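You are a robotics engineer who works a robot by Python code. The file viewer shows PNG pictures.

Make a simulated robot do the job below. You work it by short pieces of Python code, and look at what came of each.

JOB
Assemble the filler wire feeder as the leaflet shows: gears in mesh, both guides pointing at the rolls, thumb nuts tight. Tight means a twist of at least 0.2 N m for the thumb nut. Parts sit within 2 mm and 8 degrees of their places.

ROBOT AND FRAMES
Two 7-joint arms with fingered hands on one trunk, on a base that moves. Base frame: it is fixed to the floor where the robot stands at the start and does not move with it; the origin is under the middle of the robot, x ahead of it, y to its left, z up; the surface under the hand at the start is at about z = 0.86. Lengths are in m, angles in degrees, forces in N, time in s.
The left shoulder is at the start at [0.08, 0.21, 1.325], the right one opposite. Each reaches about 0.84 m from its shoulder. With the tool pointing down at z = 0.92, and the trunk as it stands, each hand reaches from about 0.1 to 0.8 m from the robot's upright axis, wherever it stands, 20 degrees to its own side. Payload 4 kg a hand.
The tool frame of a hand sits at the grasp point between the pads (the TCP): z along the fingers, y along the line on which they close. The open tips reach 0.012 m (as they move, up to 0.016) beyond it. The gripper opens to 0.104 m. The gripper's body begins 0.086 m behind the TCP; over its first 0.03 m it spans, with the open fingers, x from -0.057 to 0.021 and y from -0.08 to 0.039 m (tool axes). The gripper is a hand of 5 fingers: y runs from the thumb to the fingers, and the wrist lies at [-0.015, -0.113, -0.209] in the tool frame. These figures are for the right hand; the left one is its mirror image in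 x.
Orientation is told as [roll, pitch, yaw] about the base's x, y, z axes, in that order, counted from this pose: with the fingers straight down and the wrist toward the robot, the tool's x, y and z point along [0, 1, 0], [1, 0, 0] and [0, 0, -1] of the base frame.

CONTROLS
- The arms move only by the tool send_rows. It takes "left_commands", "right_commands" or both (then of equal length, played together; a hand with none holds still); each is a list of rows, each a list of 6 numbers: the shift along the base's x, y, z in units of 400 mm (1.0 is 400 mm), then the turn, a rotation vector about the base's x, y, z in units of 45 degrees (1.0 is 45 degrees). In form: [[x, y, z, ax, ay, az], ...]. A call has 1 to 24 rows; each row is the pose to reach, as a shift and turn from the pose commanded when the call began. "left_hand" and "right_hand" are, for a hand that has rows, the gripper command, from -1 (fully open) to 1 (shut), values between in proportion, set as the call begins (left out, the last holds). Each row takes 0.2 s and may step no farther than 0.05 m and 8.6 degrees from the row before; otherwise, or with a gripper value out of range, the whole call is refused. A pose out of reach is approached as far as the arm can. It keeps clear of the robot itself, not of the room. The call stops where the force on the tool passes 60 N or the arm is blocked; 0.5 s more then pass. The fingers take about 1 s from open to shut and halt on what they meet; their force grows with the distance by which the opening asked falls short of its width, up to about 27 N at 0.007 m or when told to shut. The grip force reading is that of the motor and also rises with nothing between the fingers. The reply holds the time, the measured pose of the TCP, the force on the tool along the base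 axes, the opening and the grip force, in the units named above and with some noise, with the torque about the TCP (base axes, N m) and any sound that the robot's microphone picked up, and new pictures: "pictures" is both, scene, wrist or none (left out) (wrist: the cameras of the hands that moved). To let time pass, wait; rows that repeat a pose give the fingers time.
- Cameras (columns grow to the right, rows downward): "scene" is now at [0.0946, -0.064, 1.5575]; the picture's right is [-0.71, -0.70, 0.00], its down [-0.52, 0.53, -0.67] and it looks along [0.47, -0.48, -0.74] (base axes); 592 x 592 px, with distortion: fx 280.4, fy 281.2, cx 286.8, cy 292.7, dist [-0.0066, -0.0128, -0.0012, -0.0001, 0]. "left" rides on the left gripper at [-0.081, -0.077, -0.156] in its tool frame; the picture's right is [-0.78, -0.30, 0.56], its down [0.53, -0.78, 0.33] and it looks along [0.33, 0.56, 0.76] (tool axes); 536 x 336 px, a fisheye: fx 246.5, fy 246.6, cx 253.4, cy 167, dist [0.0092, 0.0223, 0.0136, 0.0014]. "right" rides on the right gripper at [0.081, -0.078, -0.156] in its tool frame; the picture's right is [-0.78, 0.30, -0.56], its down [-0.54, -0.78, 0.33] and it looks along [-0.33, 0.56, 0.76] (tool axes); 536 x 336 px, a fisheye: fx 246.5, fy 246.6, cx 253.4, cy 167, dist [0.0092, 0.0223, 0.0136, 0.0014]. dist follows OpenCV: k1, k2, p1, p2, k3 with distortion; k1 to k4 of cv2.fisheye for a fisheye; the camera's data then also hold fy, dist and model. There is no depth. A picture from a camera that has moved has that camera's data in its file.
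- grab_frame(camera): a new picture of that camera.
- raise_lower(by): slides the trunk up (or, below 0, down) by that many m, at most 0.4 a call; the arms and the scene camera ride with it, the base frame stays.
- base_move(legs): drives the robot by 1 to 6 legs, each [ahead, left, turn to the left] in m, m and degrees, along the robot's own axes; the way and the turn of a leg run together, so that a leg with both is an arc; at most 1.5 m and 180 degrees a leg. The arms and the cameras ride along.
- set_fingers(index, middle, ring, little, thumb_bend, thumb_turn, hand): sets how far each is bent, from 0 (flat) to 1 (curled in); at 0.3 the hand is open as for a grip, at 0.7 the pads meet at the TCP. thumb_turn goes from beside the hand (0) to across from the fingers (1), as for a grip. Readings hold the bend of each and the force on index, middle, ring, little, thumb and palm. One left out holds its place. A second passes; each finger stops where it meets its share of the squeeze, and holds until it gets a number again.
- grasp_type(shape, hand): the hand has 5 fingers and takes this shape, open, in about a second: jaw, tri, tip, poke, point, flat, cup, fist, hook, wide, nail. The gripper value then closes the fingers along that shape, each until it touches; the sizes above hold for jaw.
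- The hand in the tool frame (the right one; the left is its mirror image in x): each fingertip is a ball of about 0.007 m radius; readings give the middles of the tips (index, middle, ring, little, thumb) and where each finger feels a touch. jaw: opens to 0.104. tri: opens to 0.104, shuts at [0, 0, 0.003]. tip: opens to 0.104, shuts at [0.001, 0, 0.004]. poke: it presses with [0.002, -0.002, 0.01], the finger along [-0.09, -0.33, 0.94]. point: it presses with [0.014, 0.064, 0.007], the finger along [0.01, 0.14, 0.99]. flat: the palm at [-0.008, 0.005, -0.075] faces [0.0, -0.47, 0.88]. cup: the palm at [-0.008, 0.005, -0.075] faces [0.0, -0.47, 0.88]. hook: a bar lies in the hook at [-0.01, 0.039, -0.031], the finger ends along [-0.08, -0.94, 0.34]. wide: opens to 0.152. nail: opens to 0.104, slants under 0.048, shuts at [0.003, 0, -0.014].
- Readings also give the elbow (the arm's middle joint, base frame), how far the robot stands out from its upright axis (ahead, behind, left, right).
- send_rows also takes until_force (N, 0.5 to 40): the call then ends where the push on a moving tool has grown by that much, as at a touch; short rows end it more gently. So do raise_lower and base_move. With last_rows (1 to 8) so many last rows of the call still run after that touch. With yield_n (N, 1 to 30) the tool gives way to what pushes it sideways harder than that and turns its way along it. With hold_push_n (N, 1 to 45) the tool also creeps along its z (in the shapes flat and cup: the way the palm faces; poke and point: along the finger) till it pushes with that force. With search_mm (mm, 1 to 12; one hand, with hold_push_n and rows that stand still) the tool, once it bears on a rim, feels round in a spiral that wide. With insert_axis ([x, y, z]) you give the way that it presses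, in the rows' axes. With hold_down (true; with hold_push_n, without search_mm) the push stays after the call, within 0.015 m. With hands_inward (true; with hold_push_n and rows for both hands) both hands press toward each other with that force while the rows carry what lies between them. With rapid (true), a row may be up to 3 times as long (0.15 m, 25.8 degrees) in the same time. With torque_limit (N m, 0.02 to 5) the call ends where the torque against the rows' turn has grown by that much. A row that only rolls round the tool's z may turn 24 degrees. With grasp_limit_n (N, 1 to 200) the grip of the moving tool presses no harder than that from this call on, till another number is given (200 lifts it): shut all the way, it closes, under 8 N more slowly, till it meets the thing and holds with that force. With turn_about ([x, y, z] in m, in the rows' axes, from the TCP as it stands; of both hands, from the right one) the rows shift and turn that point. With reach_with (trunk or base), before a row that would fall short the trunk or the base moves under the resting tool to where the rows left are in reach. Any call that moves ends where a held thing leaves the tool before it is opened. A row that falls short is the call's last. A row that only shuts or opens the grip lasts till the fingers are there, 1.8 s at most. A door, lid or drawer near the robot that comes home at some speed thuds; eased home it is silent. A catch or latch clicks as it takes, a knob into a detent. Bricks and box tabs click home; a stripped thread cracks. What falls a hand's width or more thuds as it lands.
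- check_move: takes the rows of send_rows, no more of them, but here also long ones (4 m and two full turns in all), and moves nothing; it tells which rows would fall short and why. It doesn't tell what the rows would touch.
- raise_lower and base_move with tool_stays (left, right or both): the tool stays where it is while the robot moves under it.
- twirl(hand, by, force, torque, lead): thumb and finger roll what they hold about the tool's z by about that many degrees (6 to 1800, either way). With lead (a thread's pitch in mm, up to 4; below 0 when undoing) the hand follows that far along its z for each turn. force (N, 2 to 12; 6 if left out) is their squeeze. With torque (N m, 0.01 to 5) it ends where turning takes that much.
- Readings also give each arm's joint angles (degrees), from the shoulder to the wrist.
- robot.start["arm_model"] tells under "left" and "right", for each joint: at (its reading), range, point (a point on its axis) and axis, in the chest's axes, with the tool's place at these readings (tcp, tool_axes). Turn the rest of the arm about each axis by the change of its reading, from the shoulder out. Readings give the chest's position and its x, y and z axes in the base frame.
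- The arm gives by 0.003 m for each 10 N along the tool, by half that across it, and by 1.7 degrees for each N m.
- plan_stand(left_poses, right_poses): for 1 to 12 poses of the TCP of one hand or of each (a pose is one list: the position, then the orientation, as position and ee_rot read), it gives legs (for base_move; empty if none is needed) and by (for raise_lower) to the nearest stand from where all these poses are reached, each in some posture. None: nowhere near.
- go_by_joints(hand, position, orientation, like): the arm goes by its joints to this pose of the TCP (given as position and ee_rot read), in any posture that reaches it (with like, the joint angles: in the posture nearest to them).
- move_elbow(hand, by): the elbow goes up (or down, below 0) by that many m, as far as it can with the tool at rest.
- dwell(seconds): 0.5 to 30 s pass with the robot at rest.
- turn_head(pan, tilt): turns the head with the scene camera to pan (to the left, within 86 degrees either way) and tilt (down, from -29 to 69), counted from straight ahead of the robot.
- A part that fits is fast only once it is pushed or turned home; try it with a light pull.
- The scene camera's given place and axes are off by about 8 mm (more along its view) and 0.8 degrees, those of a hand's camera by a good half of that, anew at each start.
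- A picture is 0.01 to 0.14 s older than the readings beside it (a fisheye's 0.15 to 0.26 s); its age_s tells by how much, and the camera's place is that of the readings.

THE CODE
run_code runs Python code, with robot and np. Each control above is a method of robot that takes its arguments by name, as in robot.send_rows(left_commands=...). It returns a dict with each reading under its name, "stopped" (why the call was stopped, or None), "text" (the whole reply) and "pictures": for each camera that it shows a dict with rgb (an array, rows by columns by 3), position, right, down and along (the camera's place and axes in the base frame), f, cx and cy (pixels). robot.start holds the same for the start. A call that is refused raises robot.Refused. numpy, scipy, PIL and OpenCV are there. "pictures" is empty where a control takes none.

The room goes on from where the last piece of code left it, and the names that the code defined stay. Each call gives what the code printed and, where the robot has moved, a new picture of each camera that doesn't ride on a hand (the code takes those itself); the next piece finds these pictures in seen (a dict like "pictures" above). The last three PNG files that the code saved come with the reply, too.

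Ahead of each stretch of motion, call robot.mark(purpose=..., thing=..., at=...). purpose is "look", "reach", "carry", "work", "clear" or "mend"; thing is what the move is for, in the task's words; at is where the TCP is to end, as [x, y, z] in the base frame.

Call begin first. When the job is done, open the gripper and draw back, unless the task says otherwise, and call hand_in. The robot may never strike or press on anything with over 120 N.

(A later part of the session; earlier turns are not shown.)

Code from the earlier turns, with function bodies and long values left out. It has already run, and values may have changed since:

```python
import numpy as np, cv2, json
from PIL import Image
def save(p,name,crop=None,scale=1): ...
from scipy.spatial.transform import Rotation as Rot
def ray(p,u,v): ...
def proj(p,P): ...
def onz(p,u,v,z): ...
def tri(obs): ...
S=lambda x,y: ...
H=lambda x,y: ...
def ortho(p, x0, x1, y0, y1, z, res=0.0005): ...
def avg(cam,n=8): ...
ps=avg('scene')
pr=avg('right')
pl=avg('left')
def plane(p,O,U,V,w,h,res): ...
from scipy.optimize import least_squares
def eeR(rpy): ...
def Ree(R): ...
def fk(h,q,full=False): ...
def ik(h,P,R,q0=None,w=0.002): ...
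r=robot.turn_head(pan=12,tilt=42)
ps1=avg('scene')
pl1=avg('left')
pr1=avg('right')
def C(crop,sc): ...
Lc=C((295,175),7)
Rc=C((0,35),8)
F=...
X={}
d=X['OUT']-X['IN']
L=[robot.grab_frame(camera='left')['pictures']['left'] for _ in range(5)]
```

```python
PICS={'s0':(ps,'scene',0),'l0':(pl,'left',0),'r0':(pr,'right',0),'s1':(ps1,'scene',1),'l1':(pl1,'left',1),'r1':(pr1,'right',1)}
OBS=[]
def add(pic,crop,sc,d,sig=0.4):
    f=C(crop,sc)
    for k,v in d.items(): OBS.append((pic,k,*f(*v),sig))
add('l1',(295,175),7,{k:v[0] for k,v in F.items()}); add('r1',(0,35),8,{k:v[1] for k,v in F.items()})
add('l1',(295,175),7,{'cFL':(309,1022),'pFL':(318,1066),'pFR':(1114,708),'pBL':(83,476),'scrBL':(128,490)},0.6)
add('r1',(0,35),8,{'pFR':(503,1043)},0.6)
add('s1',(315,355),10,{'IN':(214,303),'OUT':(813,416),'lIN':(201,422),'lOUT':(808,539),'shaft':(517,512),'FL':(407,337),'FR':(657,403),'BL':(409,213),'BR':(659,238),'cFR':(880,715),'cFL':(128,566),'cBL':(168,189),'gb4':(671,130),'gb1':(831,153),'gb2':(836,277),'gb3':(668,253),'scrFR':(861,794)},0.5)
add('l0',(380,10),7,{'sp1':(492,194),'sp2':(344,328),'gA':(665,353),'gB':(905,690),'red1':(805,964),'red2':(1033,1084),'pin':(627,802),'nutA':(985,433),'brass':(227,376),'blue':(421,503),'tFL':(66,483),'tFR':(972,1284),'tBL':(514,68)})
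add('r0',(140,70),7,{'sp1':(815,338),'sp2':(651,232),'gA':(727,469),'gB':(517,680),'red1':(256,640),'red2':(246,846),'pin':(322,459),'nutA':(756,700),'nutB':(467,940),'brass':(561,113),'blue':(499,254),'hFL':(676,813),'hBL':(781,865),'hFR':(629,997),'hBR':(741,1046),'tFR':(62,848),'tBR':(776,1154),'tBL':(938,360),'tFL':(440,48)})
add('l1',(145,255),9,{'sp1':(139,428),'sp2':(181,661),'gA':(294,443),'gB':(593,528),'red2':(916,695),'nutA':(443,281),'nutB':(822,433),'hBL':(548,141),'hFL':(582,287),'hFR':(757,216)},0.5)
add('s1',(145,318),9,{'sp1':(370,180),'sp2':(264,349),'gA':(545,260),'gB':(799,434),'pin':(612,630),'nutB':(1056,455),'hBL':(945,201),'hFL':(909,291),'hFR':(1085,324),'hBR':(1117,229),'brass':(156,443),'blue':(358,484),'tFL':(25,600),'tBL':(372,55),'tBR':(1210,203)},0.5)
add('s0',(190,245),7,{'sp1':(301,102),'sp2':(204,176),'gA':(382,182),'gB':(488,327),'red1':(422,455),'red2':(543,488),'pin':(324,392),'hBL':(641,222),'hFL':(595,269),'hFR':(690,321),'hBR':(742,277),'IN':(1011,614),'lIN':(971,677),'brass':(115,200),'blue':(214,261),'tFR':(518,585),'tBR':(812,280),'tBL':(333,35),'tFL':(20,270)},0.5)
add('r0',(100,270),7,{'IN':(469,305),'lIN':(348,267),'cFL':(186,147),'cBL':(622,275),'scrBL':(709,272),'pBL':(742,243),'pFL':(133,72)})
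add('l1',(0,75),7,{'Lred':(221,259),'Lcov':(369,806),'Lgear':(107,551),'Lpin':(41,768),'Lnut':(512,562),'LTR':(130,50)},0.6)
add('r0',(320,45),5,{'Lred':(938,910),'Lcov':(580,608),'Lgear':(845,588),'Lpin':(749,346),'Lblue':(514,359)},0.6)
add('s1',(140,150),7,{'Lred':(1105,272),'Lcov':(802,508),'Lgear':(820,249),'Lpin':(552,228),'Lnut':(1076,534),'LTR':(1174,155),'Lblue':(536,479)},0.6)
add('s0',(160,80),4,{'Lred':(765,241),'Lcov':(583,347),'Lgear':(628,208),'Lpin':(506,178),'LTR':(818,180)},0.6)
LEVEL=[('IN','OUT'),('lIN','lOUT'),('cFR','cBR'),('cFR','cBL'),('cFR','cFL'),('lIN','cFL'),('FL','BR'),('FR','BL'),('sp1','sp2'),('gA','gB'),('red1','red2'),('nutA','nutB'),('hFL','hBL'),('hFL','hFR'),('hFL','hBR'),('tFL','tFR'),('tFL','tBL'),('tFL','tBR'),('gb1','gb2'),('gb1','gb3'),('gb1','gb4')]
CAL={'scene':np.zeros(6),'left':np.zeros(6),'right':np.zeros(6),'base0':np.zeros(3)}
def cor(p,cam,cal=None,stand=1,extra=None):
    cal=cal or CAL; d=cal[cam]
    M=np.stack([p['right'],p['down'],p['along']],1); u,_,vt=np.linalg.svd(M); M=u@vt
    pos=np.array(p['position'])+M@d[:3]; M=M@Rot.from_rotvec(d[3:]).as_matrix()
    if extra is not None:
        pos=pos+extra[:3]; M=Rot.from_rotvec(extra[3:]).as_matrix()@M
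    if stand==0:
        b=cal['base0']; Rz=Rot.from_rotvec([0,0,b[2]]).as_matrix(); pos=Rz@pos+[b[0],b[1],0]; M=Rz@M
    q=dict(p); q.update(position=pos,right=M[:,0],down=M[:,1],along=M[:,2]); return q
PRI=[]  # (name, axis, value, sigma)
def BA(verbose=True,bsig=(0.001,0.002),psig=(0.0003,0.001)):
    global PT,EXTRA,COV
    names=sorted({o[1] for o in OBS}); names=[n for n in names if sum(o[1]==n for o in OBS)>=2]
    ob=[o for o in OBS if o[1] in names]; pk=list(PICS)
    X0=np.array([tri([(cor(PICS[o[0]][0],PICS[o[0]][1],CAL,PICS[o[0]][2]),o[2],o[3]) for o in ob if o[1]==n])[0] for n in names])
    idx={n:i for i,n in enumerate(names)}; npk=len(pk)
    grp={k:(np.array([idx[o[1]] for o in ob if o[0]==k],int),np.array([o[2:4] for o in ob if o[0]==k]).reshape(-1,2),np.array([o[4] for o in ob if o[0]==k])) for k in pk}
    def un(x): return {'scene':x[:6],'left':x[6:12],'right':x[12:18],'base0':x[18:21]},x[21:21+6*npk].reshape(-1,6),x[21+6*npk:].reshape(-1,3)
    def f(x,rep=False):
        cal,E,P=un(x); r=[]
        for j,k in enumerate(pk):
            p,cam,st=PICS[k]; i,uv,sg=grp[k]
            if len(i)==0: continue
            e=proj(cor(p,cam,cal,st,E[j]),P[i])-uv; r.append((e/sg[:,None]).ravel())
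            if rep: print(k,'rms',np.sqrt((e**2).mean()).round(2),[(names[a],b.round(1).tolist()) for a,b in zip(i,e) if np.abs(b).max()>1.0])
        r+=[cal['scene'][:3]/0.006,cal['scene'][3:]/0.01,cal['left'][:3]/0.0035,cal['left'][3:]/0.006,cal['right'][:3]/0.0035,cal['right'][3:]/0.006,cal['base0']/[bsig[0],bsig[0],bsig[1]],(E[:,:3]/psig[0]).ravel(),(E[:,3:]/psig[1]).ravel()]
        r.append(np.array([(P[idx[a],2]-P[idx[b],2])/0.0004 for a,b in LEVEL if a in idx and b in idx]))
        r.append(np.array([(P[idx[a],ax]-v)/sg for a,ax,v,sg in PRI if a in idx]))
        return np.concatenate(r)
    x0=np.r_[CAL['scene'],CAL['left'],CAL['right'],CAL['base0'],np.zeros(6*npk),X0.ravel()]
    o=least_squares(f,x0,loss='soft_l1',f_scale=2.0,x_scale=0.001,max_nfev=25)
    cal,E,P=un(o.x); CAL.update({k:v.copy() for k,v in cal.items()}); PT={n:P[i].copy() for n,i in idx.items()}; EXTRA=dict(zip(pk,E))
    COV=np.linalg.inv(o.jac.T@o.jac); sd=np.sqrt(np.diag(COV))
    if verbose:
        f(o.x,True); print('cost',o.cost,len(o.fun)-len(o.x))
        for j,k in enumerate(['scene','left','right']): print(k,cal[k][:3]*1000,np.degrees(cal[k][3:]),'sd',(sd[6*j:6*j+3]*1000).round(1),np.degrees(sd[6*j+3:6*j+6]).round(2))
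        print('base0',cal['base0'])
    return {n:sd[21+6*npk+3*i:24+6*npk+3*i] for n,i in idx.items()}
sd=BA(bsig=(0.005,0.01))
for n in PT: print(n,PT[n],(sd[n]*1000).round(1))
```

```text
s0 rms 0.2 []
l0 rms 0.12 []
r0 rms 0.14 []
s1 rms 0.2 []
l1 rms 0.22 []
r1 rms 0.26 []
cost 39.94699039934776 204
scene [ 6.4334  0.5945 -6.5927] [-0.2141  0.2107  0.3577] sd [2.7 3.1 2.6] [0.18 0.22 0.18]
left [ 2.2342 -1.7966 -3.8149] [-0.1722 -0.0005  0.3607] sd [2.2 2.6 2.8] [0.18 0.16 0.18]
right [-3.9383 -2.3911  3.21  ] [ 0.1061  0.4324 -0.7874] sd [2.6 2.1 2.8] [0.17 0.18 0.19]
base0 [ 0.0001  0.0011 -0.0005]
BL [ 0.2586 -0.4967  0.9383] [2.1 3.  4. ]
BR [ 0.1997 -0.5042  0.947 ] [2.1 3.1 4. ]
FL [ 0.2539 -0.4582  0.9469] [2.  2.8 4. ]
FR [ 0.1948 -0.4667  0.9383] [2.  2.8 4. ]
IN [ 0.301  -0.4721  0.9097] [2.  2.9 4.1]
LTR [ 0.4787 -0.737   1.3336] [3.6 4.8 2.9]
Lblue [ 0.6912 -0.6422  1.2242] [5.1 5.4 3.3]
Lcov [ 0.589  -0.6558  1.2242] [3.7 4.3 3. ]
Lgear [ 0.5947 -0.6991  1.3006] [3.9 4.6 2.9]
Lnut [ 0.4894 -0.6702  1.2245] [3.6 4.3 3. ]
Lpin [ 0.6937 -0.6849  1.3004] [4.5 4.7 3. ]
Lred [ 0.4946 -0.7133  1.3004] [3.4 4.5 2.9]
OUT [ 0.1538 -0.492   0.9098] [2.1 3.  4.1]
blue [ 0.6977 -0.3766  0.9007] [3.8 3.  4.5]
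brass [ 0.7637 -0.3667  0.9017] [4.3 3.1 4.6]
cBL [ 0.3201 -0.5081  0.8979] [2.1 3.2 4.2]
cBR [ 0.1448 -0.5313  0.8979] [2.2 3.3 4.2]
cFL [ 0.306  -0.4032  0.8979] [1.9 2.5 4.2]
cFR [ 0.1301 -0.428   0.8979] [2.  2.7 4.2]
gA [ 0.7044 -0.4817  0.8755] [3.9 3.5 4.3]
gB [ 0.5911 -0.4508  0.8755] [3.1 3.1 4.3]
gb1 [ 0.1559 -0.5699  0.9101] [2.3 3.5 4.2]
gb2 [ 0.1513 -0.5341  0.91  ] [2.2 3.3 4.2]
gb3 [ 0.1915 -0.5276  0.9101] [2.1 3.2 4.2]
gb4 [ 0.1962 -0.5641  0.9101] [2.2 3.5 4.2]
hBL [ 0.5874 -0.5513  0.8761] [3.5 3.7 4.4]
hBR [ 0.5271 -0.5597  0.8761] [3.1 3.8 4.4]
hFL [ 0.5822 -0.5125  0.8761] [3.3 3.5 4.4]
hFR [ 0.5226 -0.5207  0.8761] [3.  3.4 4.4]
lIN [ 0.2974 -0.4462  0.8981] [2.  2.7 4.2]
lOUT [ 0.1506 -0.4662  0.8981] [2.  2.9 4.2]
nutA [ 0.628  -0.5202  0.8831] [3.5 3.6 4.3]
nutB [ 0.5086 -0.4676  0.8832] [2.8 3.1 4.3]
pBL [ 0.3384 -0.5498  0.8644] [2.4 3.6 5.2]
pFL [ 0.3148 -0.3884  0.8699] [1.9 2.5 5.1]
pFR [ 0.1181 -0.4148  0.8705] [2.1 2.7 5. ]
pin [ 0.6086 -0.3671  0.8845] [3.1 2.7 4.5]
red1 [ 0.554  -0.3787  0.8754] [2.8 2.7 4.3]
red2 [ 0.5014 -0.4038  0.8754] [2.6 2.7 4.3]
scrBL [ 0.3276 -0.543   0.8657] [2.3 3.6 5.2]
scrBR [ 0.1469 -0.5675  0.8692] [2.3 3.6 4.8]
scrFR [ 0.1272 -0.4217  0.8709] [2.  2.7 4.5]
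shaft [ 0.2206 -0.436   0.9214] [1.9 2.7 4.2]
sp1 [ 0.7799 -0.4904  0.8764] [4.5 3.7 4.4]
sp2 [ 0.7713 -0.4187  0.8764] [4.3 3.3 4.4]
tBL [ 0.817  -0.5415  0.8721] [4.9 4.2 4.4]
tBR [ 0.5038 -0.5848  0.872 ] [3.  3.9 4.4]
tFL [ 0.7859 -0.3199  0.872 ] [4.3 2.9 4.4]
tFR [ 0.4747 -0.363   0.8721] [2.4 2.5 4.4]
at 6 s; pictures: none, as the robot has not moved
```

```python
cs0=cor(ps,'scene',stand=0); cl0=cor(pl,'left',stand=0); cr0=cor(pr,'right',stand=0)
print('door handle end',tri([(cs0,140,303),(cl0,*H(628,230)),(cr0,*H(308,52))]))
print('wall/cart',onz(cl0,*H(722,135),0.86),onz(cs0,*S(70,792),0.86),onz(cs0,*S(315,622),0.86))
ST=dict(r)
def upd(r):
    ST.update({k:v for k,v in r.items() if k!='pictures'}); return r
def pose(h='left'): return np.array(ST[h+'_position'],float),eeR(ST[h+'_ee_rot'])
def gval(w): return float(np.clip(1-2*w/0.104,-1,1))
def show(r,h='left'):
    print('t',r['time'],'stop',r['stopped'],'pos',r[h+'_position'],'rot',r[h+'_ee_rot'],'F',r[h+'_contact_force'],'T',r[h+'_wrist_torque'],'w',r[h+'_grip_width'],'gf',r[h+'_grip_force'],'ff',r[h+'_finger forces'],'elbow',r[h+'_elbow'])
    known=('time','left_','right_','trunk travel','robot x','stands out','chest','head pan')
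    ex=[l for l in r['text'].split('\n') if not l.startswith(known) or l.split(':')[0] not in robot.start]
    if ex: print('  >>',ex)
def path_rows(way,h='left',step=0.045,astep=7.5,blend=0.03,ease=2,start=None):
    # way: list of (position, rotation matrix); corners rounded, speed eased at both ends
    P0,Ra=start or pose(h); pts=[np.zeros(6)]
    for P,R in way:
        if R is None: rv=pts[-1][3:]
        else:
            rv=Rot.from_matrix(R@Ra.T).as_rotvec()
            n=np.linalg.norm(rv)
            if n>1e-6:
                alt=rv/n*(n-2*np.pi)
                if np.linalg.norm(alt-pts[-1][3:])<np.linalg.norm(rv-pts[-1][3:]): rv=alt
        pts.append(np.r_[np.array(P)-P0,rv])
    pts=np.array(pts); D=[pts[0]]
    for i in range(1,len(pts)):
        if i<len(pts)-1:
            la=np.linalg.norm((pts[i]-pts[i-1])[:3]); lb=np.linalg.norm((pts[i+1]-pts[i])[:3])
            A=pts[i]+(pts[i-1]-pts[i])*min(0.5,blend/max(la,1e-9)); B=pts[i]+(pts[i+1]-pts[i])*min(0.5,blend/max(lb,1e-9))
            D+=list(np.linspace(D[-1],A,30)[1:]); D+=[(1-t)**2*A+2*t*(1-t)*pts[i]+t*t*B for t in np.linspace(0,1,20)[1:]]
        else: D+=list(np.linspace(D[-1],pts[i],30)[1:])
    D=np.array(D); dd=np.diff(D,axis=0)
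    s_=np.r_[0,np.cumsum(np.maximum(np.linalg.norm(dd[:,:3],axis=1)/step,np.degrees(np.linalg.norm(dd[:,3:],axis=1))/astep)+1e-12)]
    n=1
    while True:
        v=np.minimum(1,np.minimum(np.arange(1,n+1),np.arange(n,0,-1))/(ease+1.0)) 
        if v.sum()>=s_[-1]: break
        n+=1
    ss=np.cumsum(v)/v.sum()*s_[-1]
    Q=np.stack([np.interp(ss,s_,D[:,j]) for j in range(6)],1)
    return np.c_[Q[:,:3]/0.4,np.degrees(Q[:,3:])/45].round(5).tolist()
def go(way,h='left',w=None,g=None,step=0.045,astep=7.5,blend=0.03,ease=2,check=False,quiet=False,**kw):
    rows=path_rows(way,h,step,astep,blend,ease)
    assert len(rows)<=24,len(rows)
    if check: print(len(rows),robot.check_move(**{h+'_commands':rows})['text']); return
    if w is not None: g=gval(w)
    if g is not None: kw[h+'_hand']=g
    r=upd(robot.send_rows(**{h+'_commands':rows},**kw))
    if not quiet: show(r,h)
    return r
def yawR(y): return eeR([0,0,y])
hov=PT['pin']+[0,0,0.06]
go([(hov+[-0.05,-0.02,0.06],None),(hov,yawR(-82))],check=True)
robot.mark(purpose='reach',thing='brass pinion',at=[float(v) for v in PT['pin']])
r=upd(robot.grasp_type(shape='tip',hand='left')); show(r); print(r['left_fingertips'])
plT=avg('left')
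r=go([(hov+[-0.05,-0.02,0.06],None),(hov,yawR(-82))],w=0.036,blend=0.08); print(r['left_fingertips'],r['left_joint angles'])
pl2=avg('left'); save(pl2,'a.png',None,2.5); save(plT,'b.png',None,2)
```

```text
door handle end (array([ 0.7982, -0.1464,  0.9018]), [[0.0, 0.3], [0.2, -0.2], [0.2, -0.3]])
wall/cart [ 0.8647 -0.2982  0.86  ] [ 0.8611 -0.3005  0.86  ] [ 0.8993 -0.6114  0.86  ]
12 every row is in reach
left fingertips at the last pose, as now bent (base frame): [[0.611, -0.425, 0.942], [0.628, -0.424, 0.941], [0.645, -0.422, 0.945], [0.66, -0.417, 0.964], [0.601, -0.308, 0.943]]
t 6.5 stop None pos [0.2766, -0.5361, 1.1367] rot [0.2, 0.2, -81.4] F [-0.2, -0.2, -0.3] T [-0.01, 0.0, -0.01] w 0.0978 gf 0.0 ff [0.0, 0.1, 0.0, 0.1, 0.0, 0.1] elbow [0.403, -0.2363, 1.1426]
[[-0.0001, 0.0576, 0.0018], [0.0092, -0.0034, -0.0436], [0.0248, -0.0067, -0.0513], [0.036, -0.0092, -0.055], [0.0004, -0.0595, 0.0016]]
t 10.5 stop None pos [0.6092, -0.3678, 0.9455] rot [-0.1, 0.3, -81.9] F [-0.3, 0.2, -0.4] T [0.02, 0.01, 0.01] w 0.0329 gf 0.0 ff [0.0, 0.0, 0.0, 0.1, 0.0, 0.1] elbow [0.4766, -0.0154, 1.0238]
  >> ["left joints allow a turn about the tool's z of: [200.0, -210.0]"]
[[0.0001, 0.0246, 0.0041], [0.0088, -0.0039, -0.0463], [0.0251, -0.0071, -0.0558], [0.0355, -0.0075, -0.0627], [0.0003, -0.0265, 0.0036]] [11.1, 4.2, 8.4, 107.8, 11.7, -77.1, -19.2]
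at 11 s; pictures: scene, a.png, b.png
```

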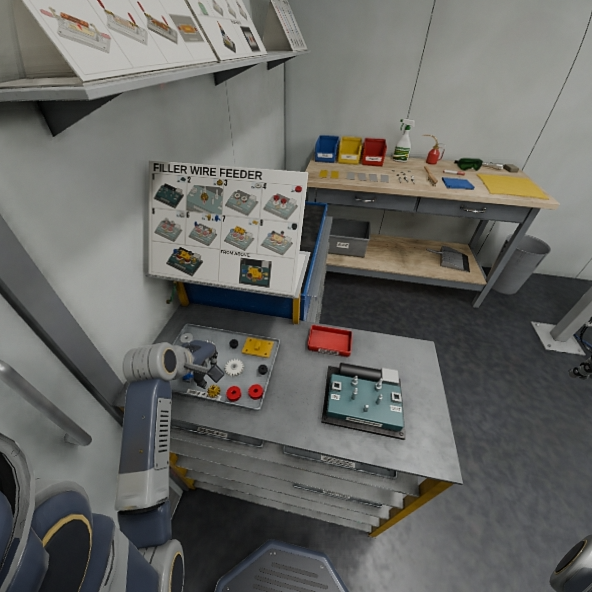

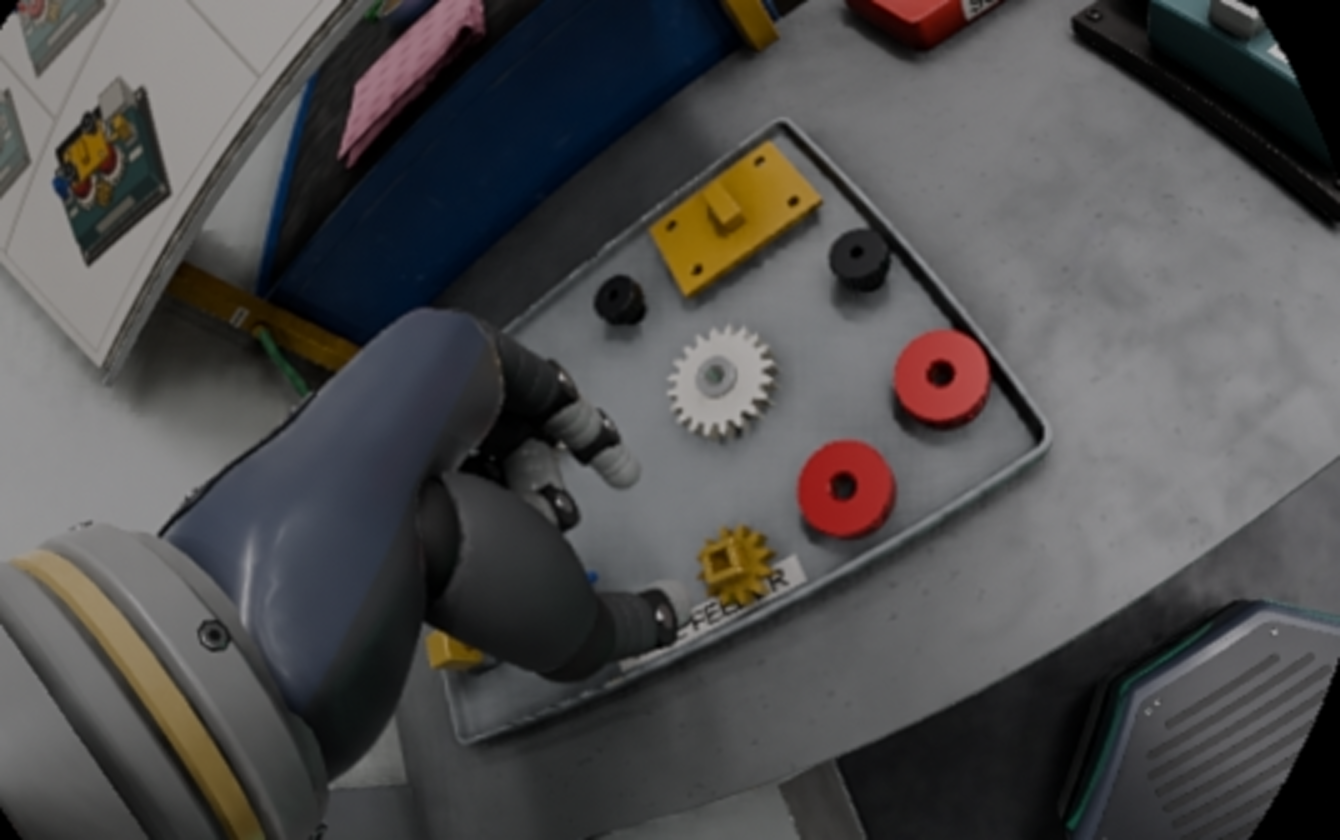

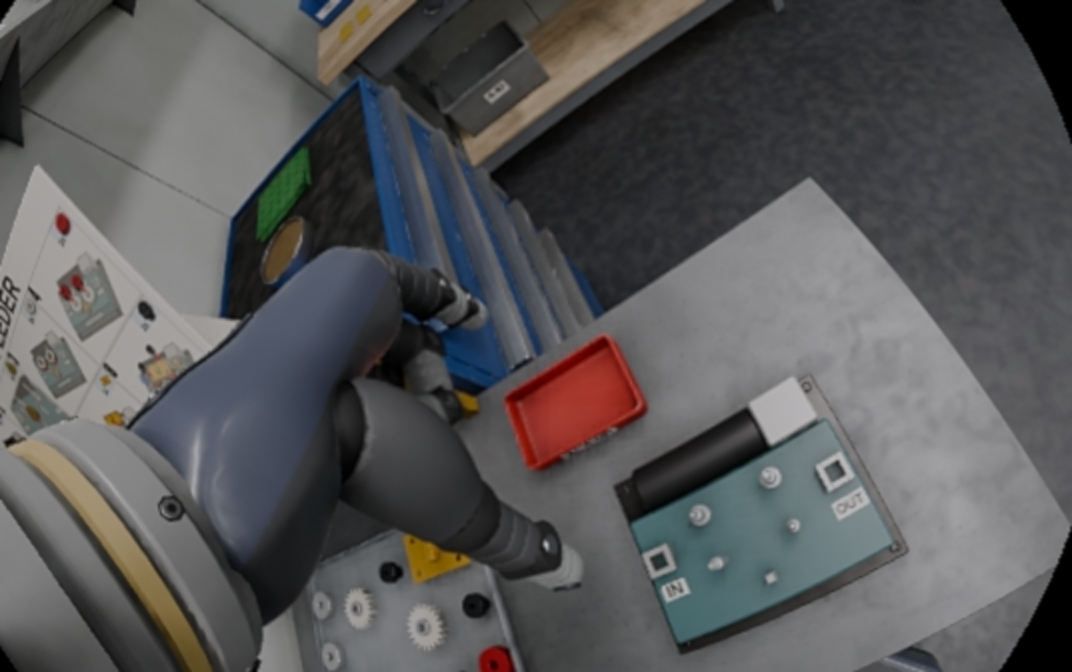

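```python
save(pl2,'a.png',(228,40,428,200),6)
def overlay(p,crop,sc,pts=(),lines=(),name='b.png',gain=1.0):
    x0,y0,x1,y1=crop; im=np.clip(np.asarray(p['rgb'],float)[y0:y1,x0:x1]*gain,0,255).astype(np.float32)
    im=np.clip(cv2.resize(im,None,fx=sc,fy=sc,interpolation=cv2.INTER_CUBIC),0,255).astype(np.uint8).copy()
    T=lambda uv:((np.asarray(uv)-[x0,y0]+.5)*sc-.5)
    for P in pts:
        u,v=T(proj(p,P)[0]); cv2.drawMarker(im,(int(round(u)),int(round(v))),(0,255,0),cv2.MARKER_CROSS,9,1)
    for Ln in lines:
        uv=T(proj(p,Ln)); cv2.polylines(im,[np.round(uv*16).astype(np.int32)],False,(0,255,255),1,cv2.LINE_AA,4)
    if name: Image.fromarray(im).save(name)
    return im
def circ(c,r,n=(0,0,1)):
    n=np.array(n,float); n/=np.linalg.norm(n); a=np.cross(n,[1,0.1,0]); a/=np.linalg.norm(a); b=np.cross(n,a); t=np.linspace(0,2*np.pi,49)[:,None]
    return np.array(c)+r*(np.cos(t)*a+np.sin(t)*b)
def tipsW(h='left'):
    P,R=pose(h); return [P+R@np.array(t) for t in ST[h+'_fingertips']]
c2=cor(pl2,'left'); tw=tipsW()
overlay(c2,(220,160,330,260),10,[tw[0],tw[4],PT['pin']],[circ(t,0.008,t-c2['position']) for t in (tw[0],tw[4])],gain=1.4)
save(pl2,'c.png',(400,0,536,110),7)
```

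```text
at 11 s; pictures: a.png, b.png, c.png
```

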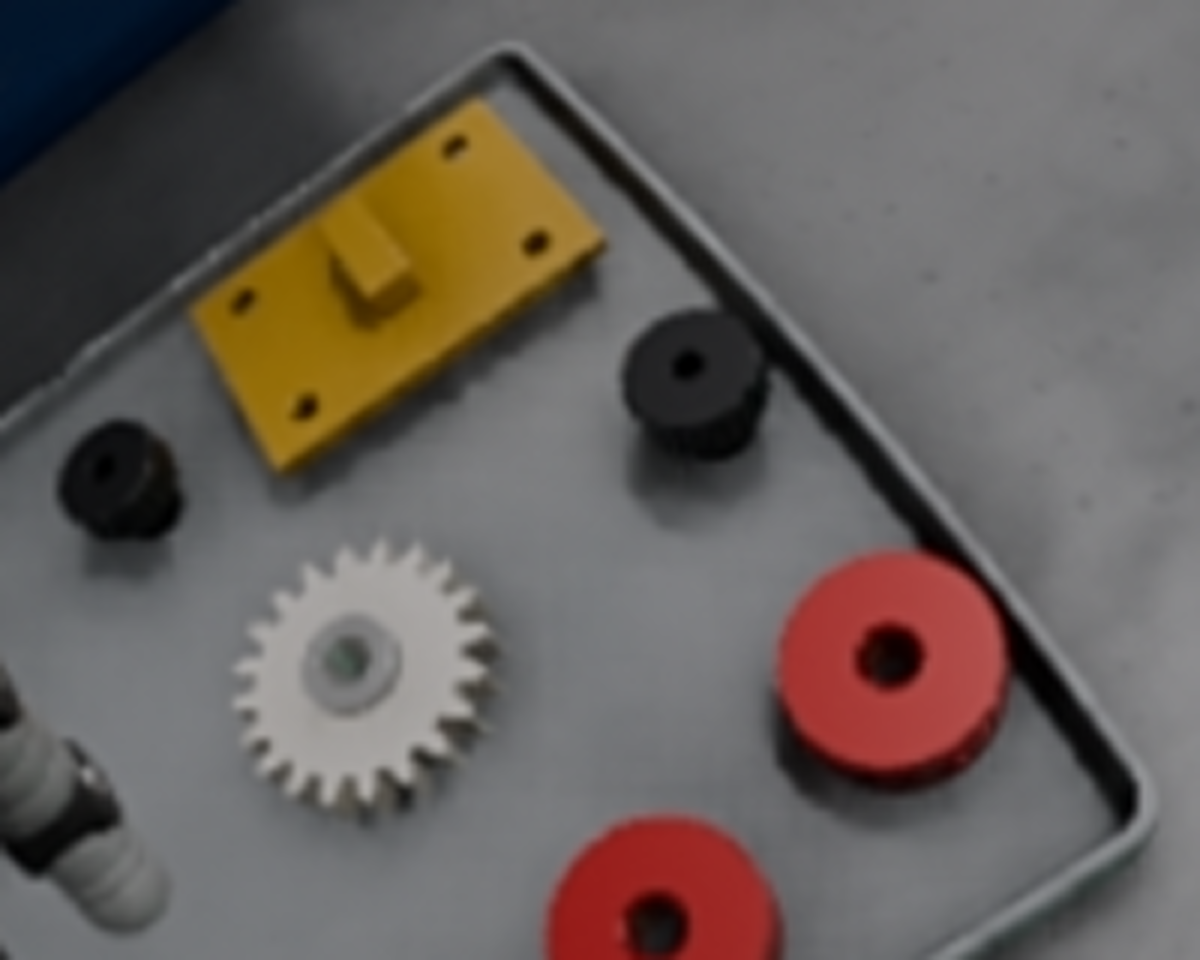

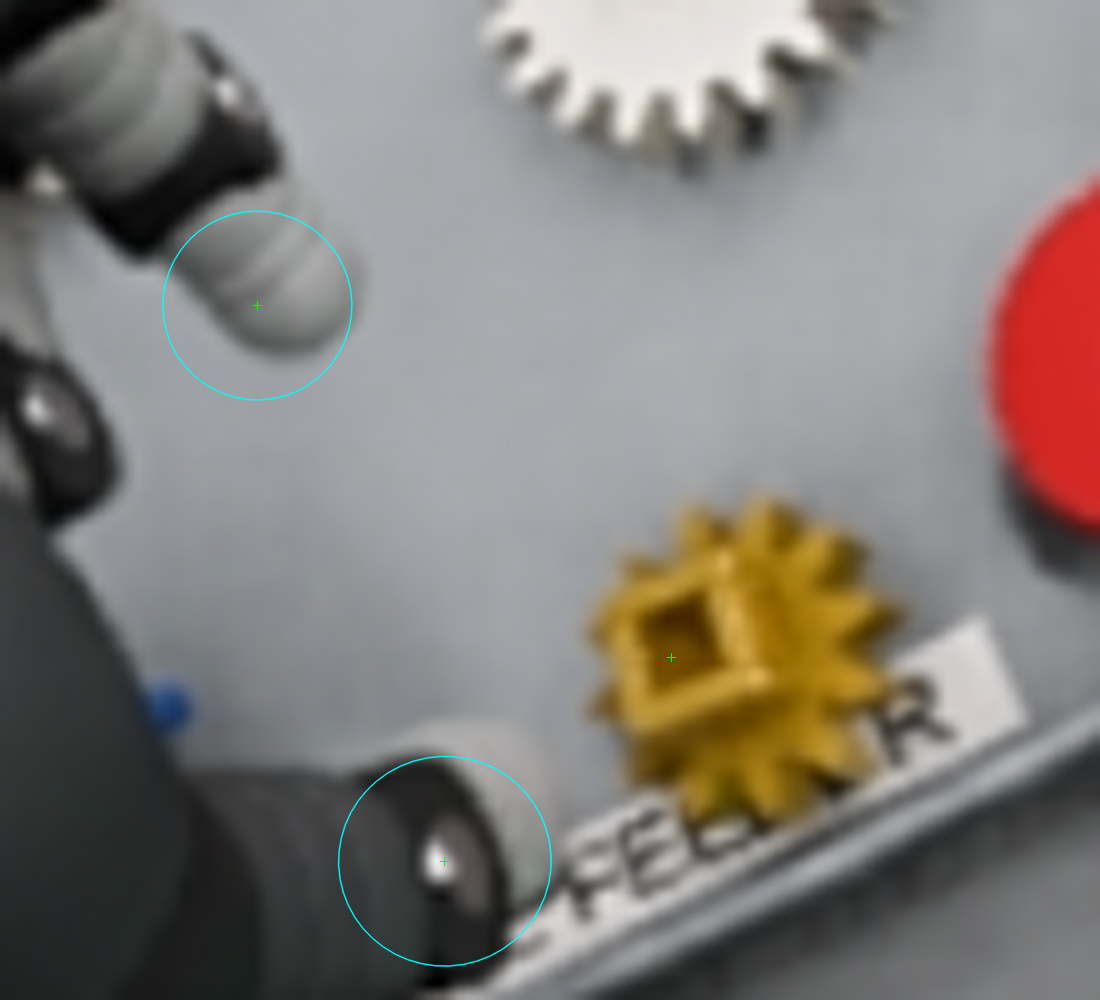

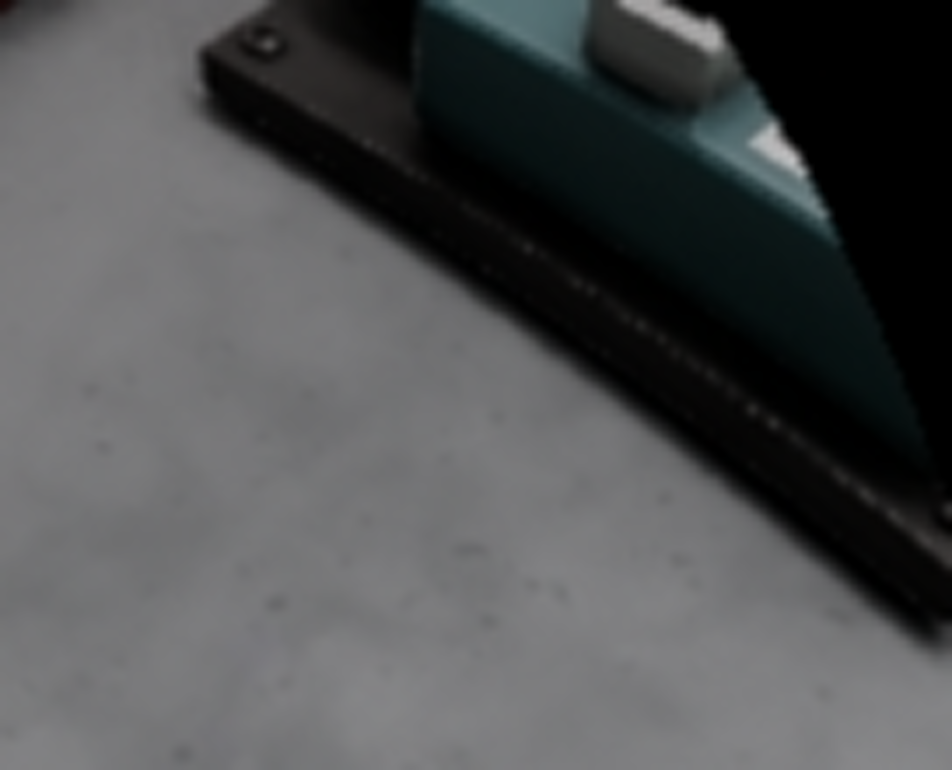

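```python
PICS['l2']=(pl2,'left',1)
add('l2',(228,40),6,{'hBL':(243,301),'hFL':(306,407),'hFR':(536,242),'hBR':(455,147),'nutA':(105,467),'nutB':(688,365),'gB':(348,660),'red2':(890,656),'red1':(657,925),'tBR':(510,48),'tFR':(1149,812)},0.35)
add('l2',(220,160),10,{'pin':(683,644)},0.3)
add('l2',(400,0),7,{'scrBL':(263,42),'pBL':(201,55)},0.6)
FIX=[]  # (pic, world point, u, v, sigma)
f=C((220,160),10); FIX+=[('l2',tw[0],*f(292,280),0.8),('l2',tw[4],*f(470,805),1.0)]
def BA(verbose=True,bsig=(0.001,0.002),psig=(0.0003,0.001)):
    global PT,EXTRA,COV
    names=sorted({o[1] for o in OBS}); names=[n for n in names if sum(o[1]==n for o in OBS)>=2]
    ob=[o for o in OBS if o[1] in names]; pk=list(PICS)
    X0=np.array([tri([(cor(PICS[o[0]][0],PICS[o[0]][1],CAL,PICS[o[0]][2]),o[2],o[3]) for o in ob if o[1]==n])[0] for n in names])
    idx={n:i for i,n in enumerate(names)}; npk=len(pk)
    grp={k:(np.array([idx[o[1]] for o in ob if o[0]==k],int),np.array([o[2:4] for o in ob if o[0]==k]).reshape(-1,2),np.array([o[4] for o in ob if o[0]==k])) for k in pk}
    def un(x): return {'scene':x[:6],'left':x[6:12],'right':x[12:18],'base0':x[18:21]},x[21:21+6*npk].reshape(-1,6),x[21+6*npk:].reshape(-1,3)
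    def f(x,rep=False):
        cal,E,P=un(x); r=[]
        for j,k in enumerate(pk):
            p,cam,st=PICS[k]; i,uv,sg=grp[k]
            if len(i)==0: continue
            e=proj(cor(p,cam,cal,st,E[j]),P[i])-uv; r.append((e/sg[:,None]).ravel())
            if rep: print(k,'rms',np.sqrt((e**2).mean()).round(2),[(names[a],b.round(1).tolist()) for a,b in zip(i,e) if np.abs(b).max()>1.0],(E[j][:3]*1000).round(1),np.degrees(E[j][3:]).round(2))
        for k,W,u,v,sg in FIX:
            p,cam,st=PICS[k]; e=proj(cor(p,cam,cal,st),W)[0]-[u,v]; r.append(e/sg)
            if rep: print('fix',k,e.round(1))
        r+=[cal['scene'][:3]/0.006,cal['scene'][3:]/0.01,cal['left'][:3]/0.0035,cal['left'][3:]/0.006,cal['right'][:3]/0.0035,cal['right'][3:]/0.006,cal['base0']/[bsig[0],bsig[0],bsig[1]],(E[:,:3]/psig[0]).ravel(),(E[:,3:]/psig[1]).ravel()]
        r.append(np.array([(P[idx[a],2]-P[idx[b],2])/0.0004 for a,b in LEVEL if a in idx and b in idx]))
        r.append(np.array([(P[idx[a],ax]-v)/sg for a,ax,v,sg in PRI if a in idx]))
        return np.concatenate(r)
    x0=np.r_[CAL['scene'],CAL['left'],CAL['right'],CAL['base0'],np.zeros(6*npk),X0.ravel()]
    o=least_squares(f,x0,loss='soft_l1',f_scale=2.0,x_scale=0.001,max_nfev=20)
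    cal,E,P=un(o.x); CAL.update({k:v.copy() for k,v in cal.items()}); PT={n:P[i].copy() for n,i in idx.items()}; EXTRA=dict(zip(pk,E))
    COV=np.linalg.inv(o.jac.T@o.jac); sd=np.sqrt(np.diag(COV))
    if verbose:
        f(o.x,True); print('cost',o.cost,len(o.fun)-len(o.x))
        for j,k in enumerate(['scene','left','right']): print(k,cal[k][:3]*1000,np.degrees(cal[k][3:]),'sd',(sd[6*j:6*j+3]*1000).round(1),np.degrees(sd[6*j+3:6*j+6]).round(2))
        print('base0',cal['base0'])
    return {n:sd[21+6*npk+3*i:24+6*npk+3*i] for n,i in idx.items()}
sd=BA()
for n in PT:
    if n[0] not in 'Lt' and n[:2] not in('gb',): print(n,PT[n],(sd[n]*1000).round(1))
c2=cor(pl2,'left',extra=EXTRA['l2'])
def top(p,c,z,half=0.03,res=0.0001,yaw=-82.3,gain=1.3,grid=0.01):
    # top view of plane z around c; up = heading yaw
    fw=np.array([np.cos(np.radians(yaw)),np.sin(np.radians(yaw)),0]); rt=np.array([fw[1],-fw[0],0])
    O=np.array([c[0],c[1],z])-half*rt+half*fw
    im=np.clip(plane(p,O,rt,-fw,2*half,2*half,res)*gain,0,255).astype(np.uint8).copy()
    if grid:
        n=int(half/grid)
        for i in range(-n,n+1):
            for j in range(-n,n+1):
                cv2.drawMarker(im,(int(round((half+i*grid)/res)),int(round((half+j*grid)/res))),(0,255,0) if (i or j) else (255,0,255),cv2.MARKER_CROSS,7 if (i or j) else 15,1)
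    return im
save(np.hstack([top(c2,PT['pin'],PT['pin'][2]),top(c2,PT['pin'],PT['pin'][2]-0.012)]),'a.png')
```

```text
s0 rms 0.21 [] [-0.  0.  0.] [-0.01  0.02 -0.02]
l0 rms 0.16 [] [-0.1  0.1 -0.1] [ 0.03  0.04 -0.01]
r0 rms 0.15 [] [ 0.2 -0.1  0.1] [-0.03 -0.08  0.  ]
s1 rms 0.21 [] [ 0. -0. -0.] [ 0.01 -0.02  0.01]
l1 rms 0.24 [] [-0.  -0.3  0.1] [-0.08  0.02  0.02]
r1 rms 0.26 [] [ 0.1  0.2 -0.1] [ 0.08 -0.01  0.01]
l2 rms 0.15 [] [-0.1  0.1  0. ] [ 0.01  0.01 -0.02]
fix l2 [-0.6 -0.2]
fix l2 [0.2 1.7]
cost 49.74429243511427 236
scene [ 6.4618 -0.0364 -8.8099] [-0.1679  0.1271  0.2891] sd [2.5 2.6 1.7] [0.17 0.16 0.11]
left [ 0.2823  0.5639 -7.4312] [-0.0581 -0.1256  0.2461] sd [0.6 0.7 1.6] [0.11 0.12 0.1 ]
right [-4.3847 -4.2975 -0.7422] [ 0.1039  0.484  -0.8656] sd [1.4 1.3 1.5] [0.13 0.14 0.12]
base0 [0.0007 0.0001 0.0009]
BL [ 0.2594 -0.4945  0.9432] [1.  1.  2.1]
BR [ 0.2008 -0.502   0.9519] [0.9 1.1 2.1]
FL [ 0.2547 -0.4562  0.9518] [1.  1.  2.1]
FR [ 0.1959 -0.4647  0.9432] [0.9 1.  2.1]
IN [ 0.3016 -0.4701  0.9147] [0.9 1.  2. ]
OUT [ 0.1552 -0.49    0.9148] [0.9 1.1 2.1]
blue [ 0.697  -0.3742  0.9052] [1.8 1.3 2.7]
brass [ 0.763  -0.3643  0.9061] [2.2 1.4 2.9]
cBL [ 0.3207 -0.506   0.9028] [1.  1.1 2. ]
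cBR [ 0.1462 -0.5292  0.9028] [1.  1.2 2. ]
cFL [ 0.3065 -0.4016  0.9028] [1. 1. 2.]
cFR [ 0.1315 -0.4264  0.9028] [0.9 1.  2. ]
gA [ 0.704  -0.4791  0.8802] [1.4 1.3 2. ]
gB [ 0.5907 -0.4486  0.8802] [1.  1.1 2. ]
hBL [ 0.5878 -0.5492  0.8801] [1.1 1.2 1.9]
hBR [ 0.5282 -0.5574  0.8799] [1.1 1.2 1.9]
hFL [ 0.5824 -0.5105  0.88  ] [1.1 1.1 1.8]
hFR [ 0.5231 -0.5186  0.88  ] [1.  1.1 1.8]
lIN [ 0.298  -0.4443  0.903 ] [0.9 0.9 2. ]
lOUT [ 0.1519 -0.4643  0.903 ] [0.9 1.1 2. ]
nutA [ 0.6276 -0.5178  0.8883] [1.1 1.2 1.9]
nutB [ 0.5088 -0.4655  0.8883] [0.9 1.  1.8]
pBL [ 0.3386 -0.5468  0.872 ] [1.  1.2 2. ]
pFL [ 0.3152 -0.3868  0.875 ] [1.  1.  3.3]
pFR [ 0.1196 -0.4133  0.8753] [1.1 1.2 3.2]
pin [ 0.6077 -0.3647  0.8892] [1.3 1.  2.6]
red1 [ 0.5537 -0.3768  0.8796] [0.9 0.9 1.9]
red2 [ 0.5015 -0.4018  0.8796] [0.9 0.9 1.9]
scrBL [ 0.3282 -0.5404  0.8734] [1.1 1.2 2.1]
scrBR [ 0.1484 -0.5654  0.8741] [1.  1.4 2.9]
scrFR [ 0.1286 -0.4201  0.8758] [0.9 1.1 2.4]
shaft [ 0.2216 -0.4342  0.9262] [0.9 1.  2.3]
sp1 [ 0.7797 -0.4879  0.8807] [1.8 1.4 2.3]
sp2 [ 0.7709 -0.4163  0.8807] [1.7 1.3 2.3]
at 11 s; pictures: a.png
```

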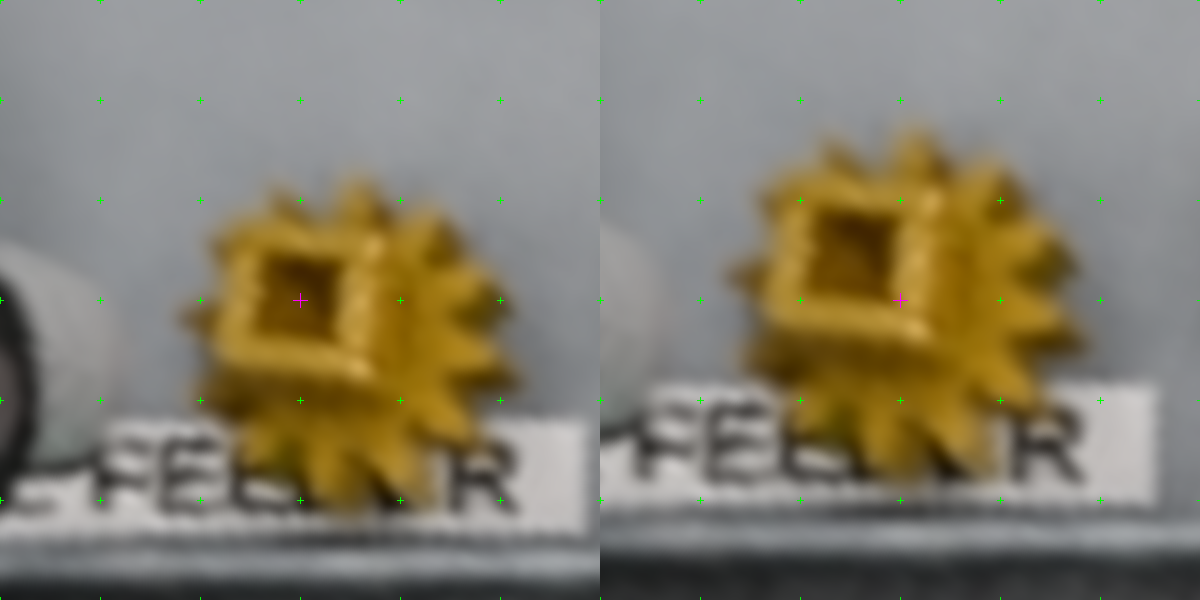

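```python
PT_=np.array([0.2766,-0.5361,1.1367]); RT_=eeR([0.2,0.2,-81.4])
cT=cor(plT,'left'); twT=[PT_+RT_@np.array(t) for t in ([-0.0001,0.0576,0.0018],[0.0004,-0.0595,0.0016])]
a=overlay(cT,(205,130,265,190),10,twT,[circ(t,0.007,t-cT['position']) for t in twT],name=None,gain=1.5)
b=overlay(cT,(245,250,305,310),10,twT,[circ(t,0.007,t-cT['position']) for t in twT],name=None,gain=1.5)
c2=cor(pl2,'left')
c=overlay(c2,(215,155,275,215),10,[tw[0],tw[4]],[circ(t,0.007,t-c2['position']) for t in (tw[0],tw[4])],name=None,gain=1.5)
d=overlay(c2,(235,210,295,270),10,[tw[0],tw[4]],[circ(t,0.007,t-c2['position']) for t in (tw[0],tw[4])],name=None,gain=1.5)
save(np.vstack([np.hstack([a,b]),np.hstack([c,d])]),'a.png')
ps2=avg('scene'); cs2=cor(ps2,'scene')
overlay(cs2,(165,330,275,415),10,[tw[0],tw[4]],name='b.png',gain=1.3)
# mount as the pictures give it
def mount(p,P,R):
    M=np.stack([p['right'],p['down'],p['along']],1); return R.T@(np.array(p['position'])-P),R.T@M
print(mount(pl2,*pose())); print(mount(plT,PT_,RT_))
```

```text
(array([-0.0816, -0.0763, -0.1543]), array([[-0.7759,  0.5348,  0.3347],
       [-0.2945, -0.7761,  0.5575],
       [ 0.5579,  0.334 ,  0.7597]]))
(array([-0.0822, -0.0774, -0.1549]), array([[-0.7765,  0.5341,  0.3345],
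       [-0.2953, -0.7772,  0.5557],
       [ 0.5567,  0.3327,  0.7612]]))
at 11 s; pictures: a.png, b.png
```

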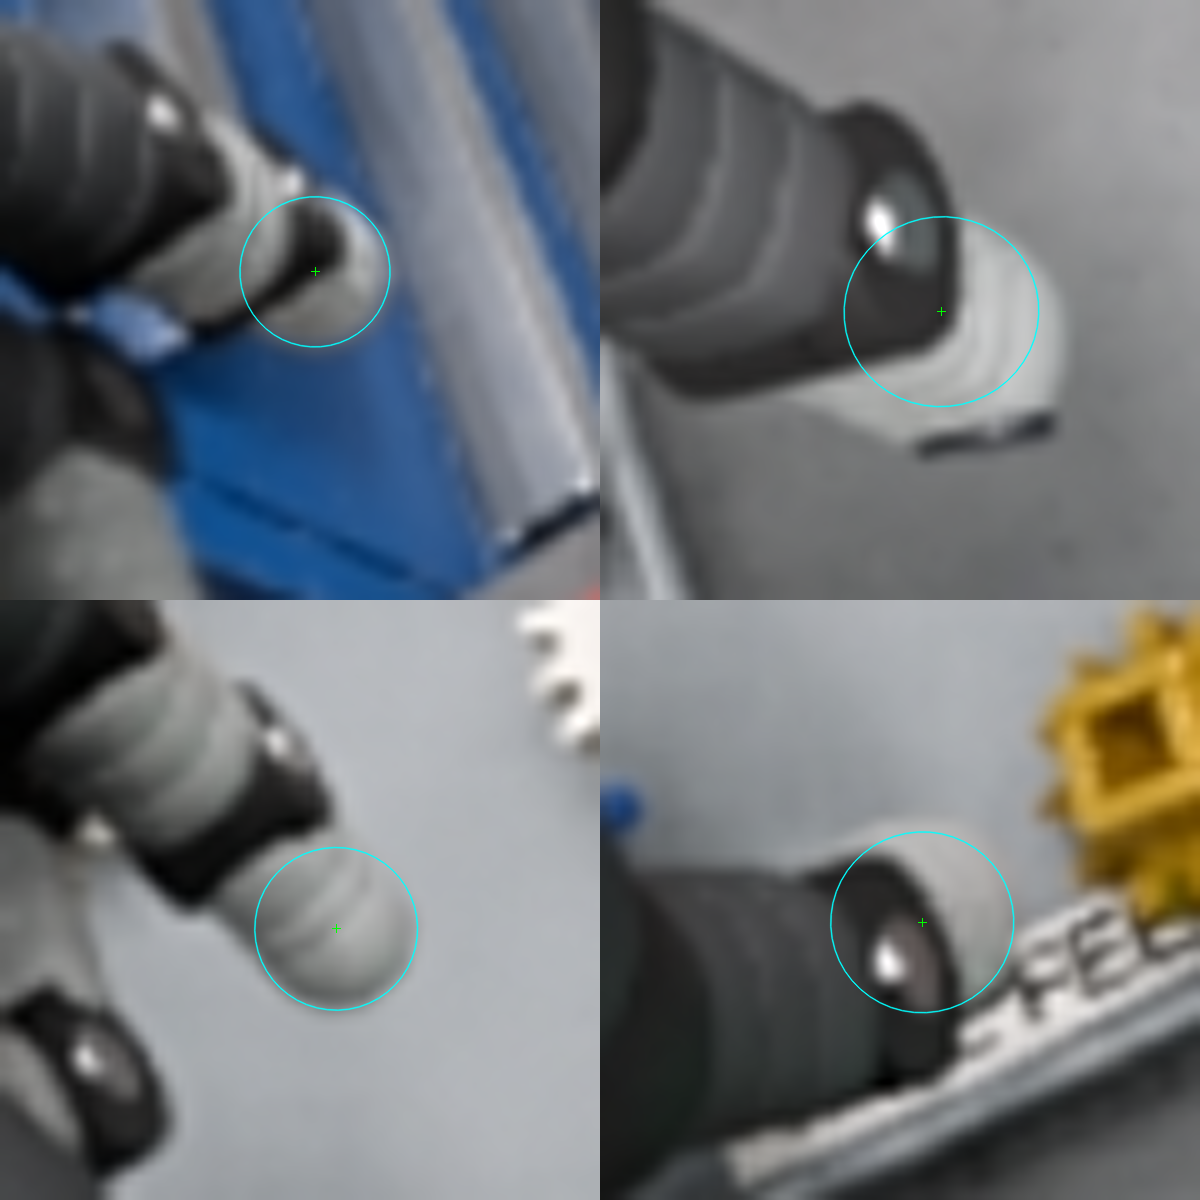

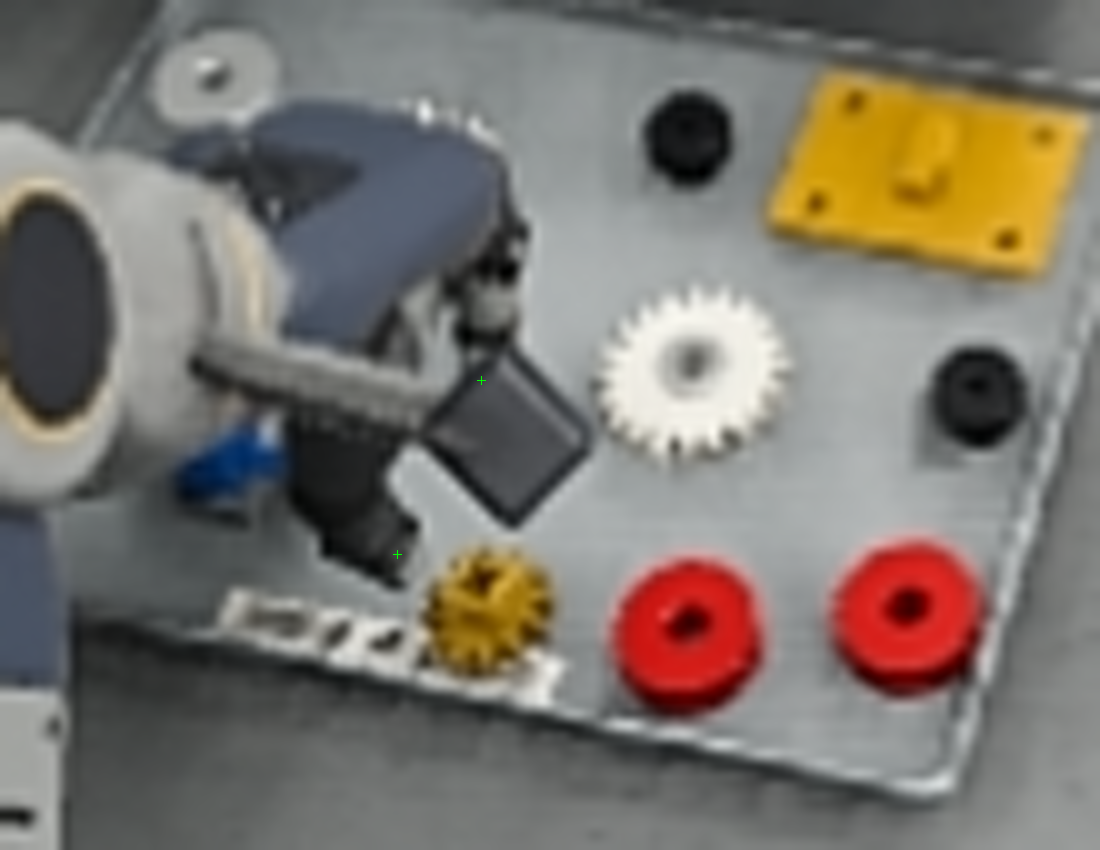

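```python
def fwd(y): return np.array([np.cos(np.radians(y)),np.sin(np.radians(y)),0])
def rgt(y): return np.array([np.sin(np.radians(y)),-np.cos(np.radians(y)),0])
yw=-89.8
tgt=np.array([PT['pin'][0],PT['pin'][1],0.903])+0.0005*fwd(yw)
r=go([(tgt,yawR(yw))],w=0.025,step=0.02); print(r['left_fingertips'])
pl3=avg('left'); c3=cor(pl3,'left'); tw3=tipsW(); print(mount(pl3,*pose()))
overlay(c3,(225,165,315,255),12,[tw3[0],tw3[4],PT['pin']],[circ(t,0.007,t-c3['position']) for t in (tw3[0],tw3[4])],gain=1.4,name='a.png')
overlay(c3,(200,0,440,200),5,[PT[k] for k in ['hBL','hFL','hFR','hBR','nutA','nutB','gB','red1','red2']],name='b.png')
```

```text
t 12.6 stop None pos [0.6079, -0.3649, 0.9029] rot [-0.1, -0.3, -89.7] F [-0.7, 0.6, 0.6] T [0.0, 0.0, -0.01] w 0.0242 gf 0.1 ff [0.0, 0.1, 0.1, 0.1, 0.0, 0.1] elbow [0.4739, -0.0016, 1.0242]
  >> ["left joints allow a turn about the tool's z of: [190.0, -220.0]"]
[[-0.0007, 0.0192, 0.0039], [0.0088, -0.0039, -0.0463], [0.0255, -0.0072, -0.0548], [0.0355, -0.0075, -0.0627], [0.0007, -0.0203, 0.0033]]
(array([-0.0819, -0.0779, -0.156 ]), array([[-0.775 ,  0.5345,  0.3369],
       [-0.2944, -0.7773,  0.5561],
       [ 0.5592,  0.3317,  0.7597]]))
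at 13 s; pictures: scene, a.png, b.png
```

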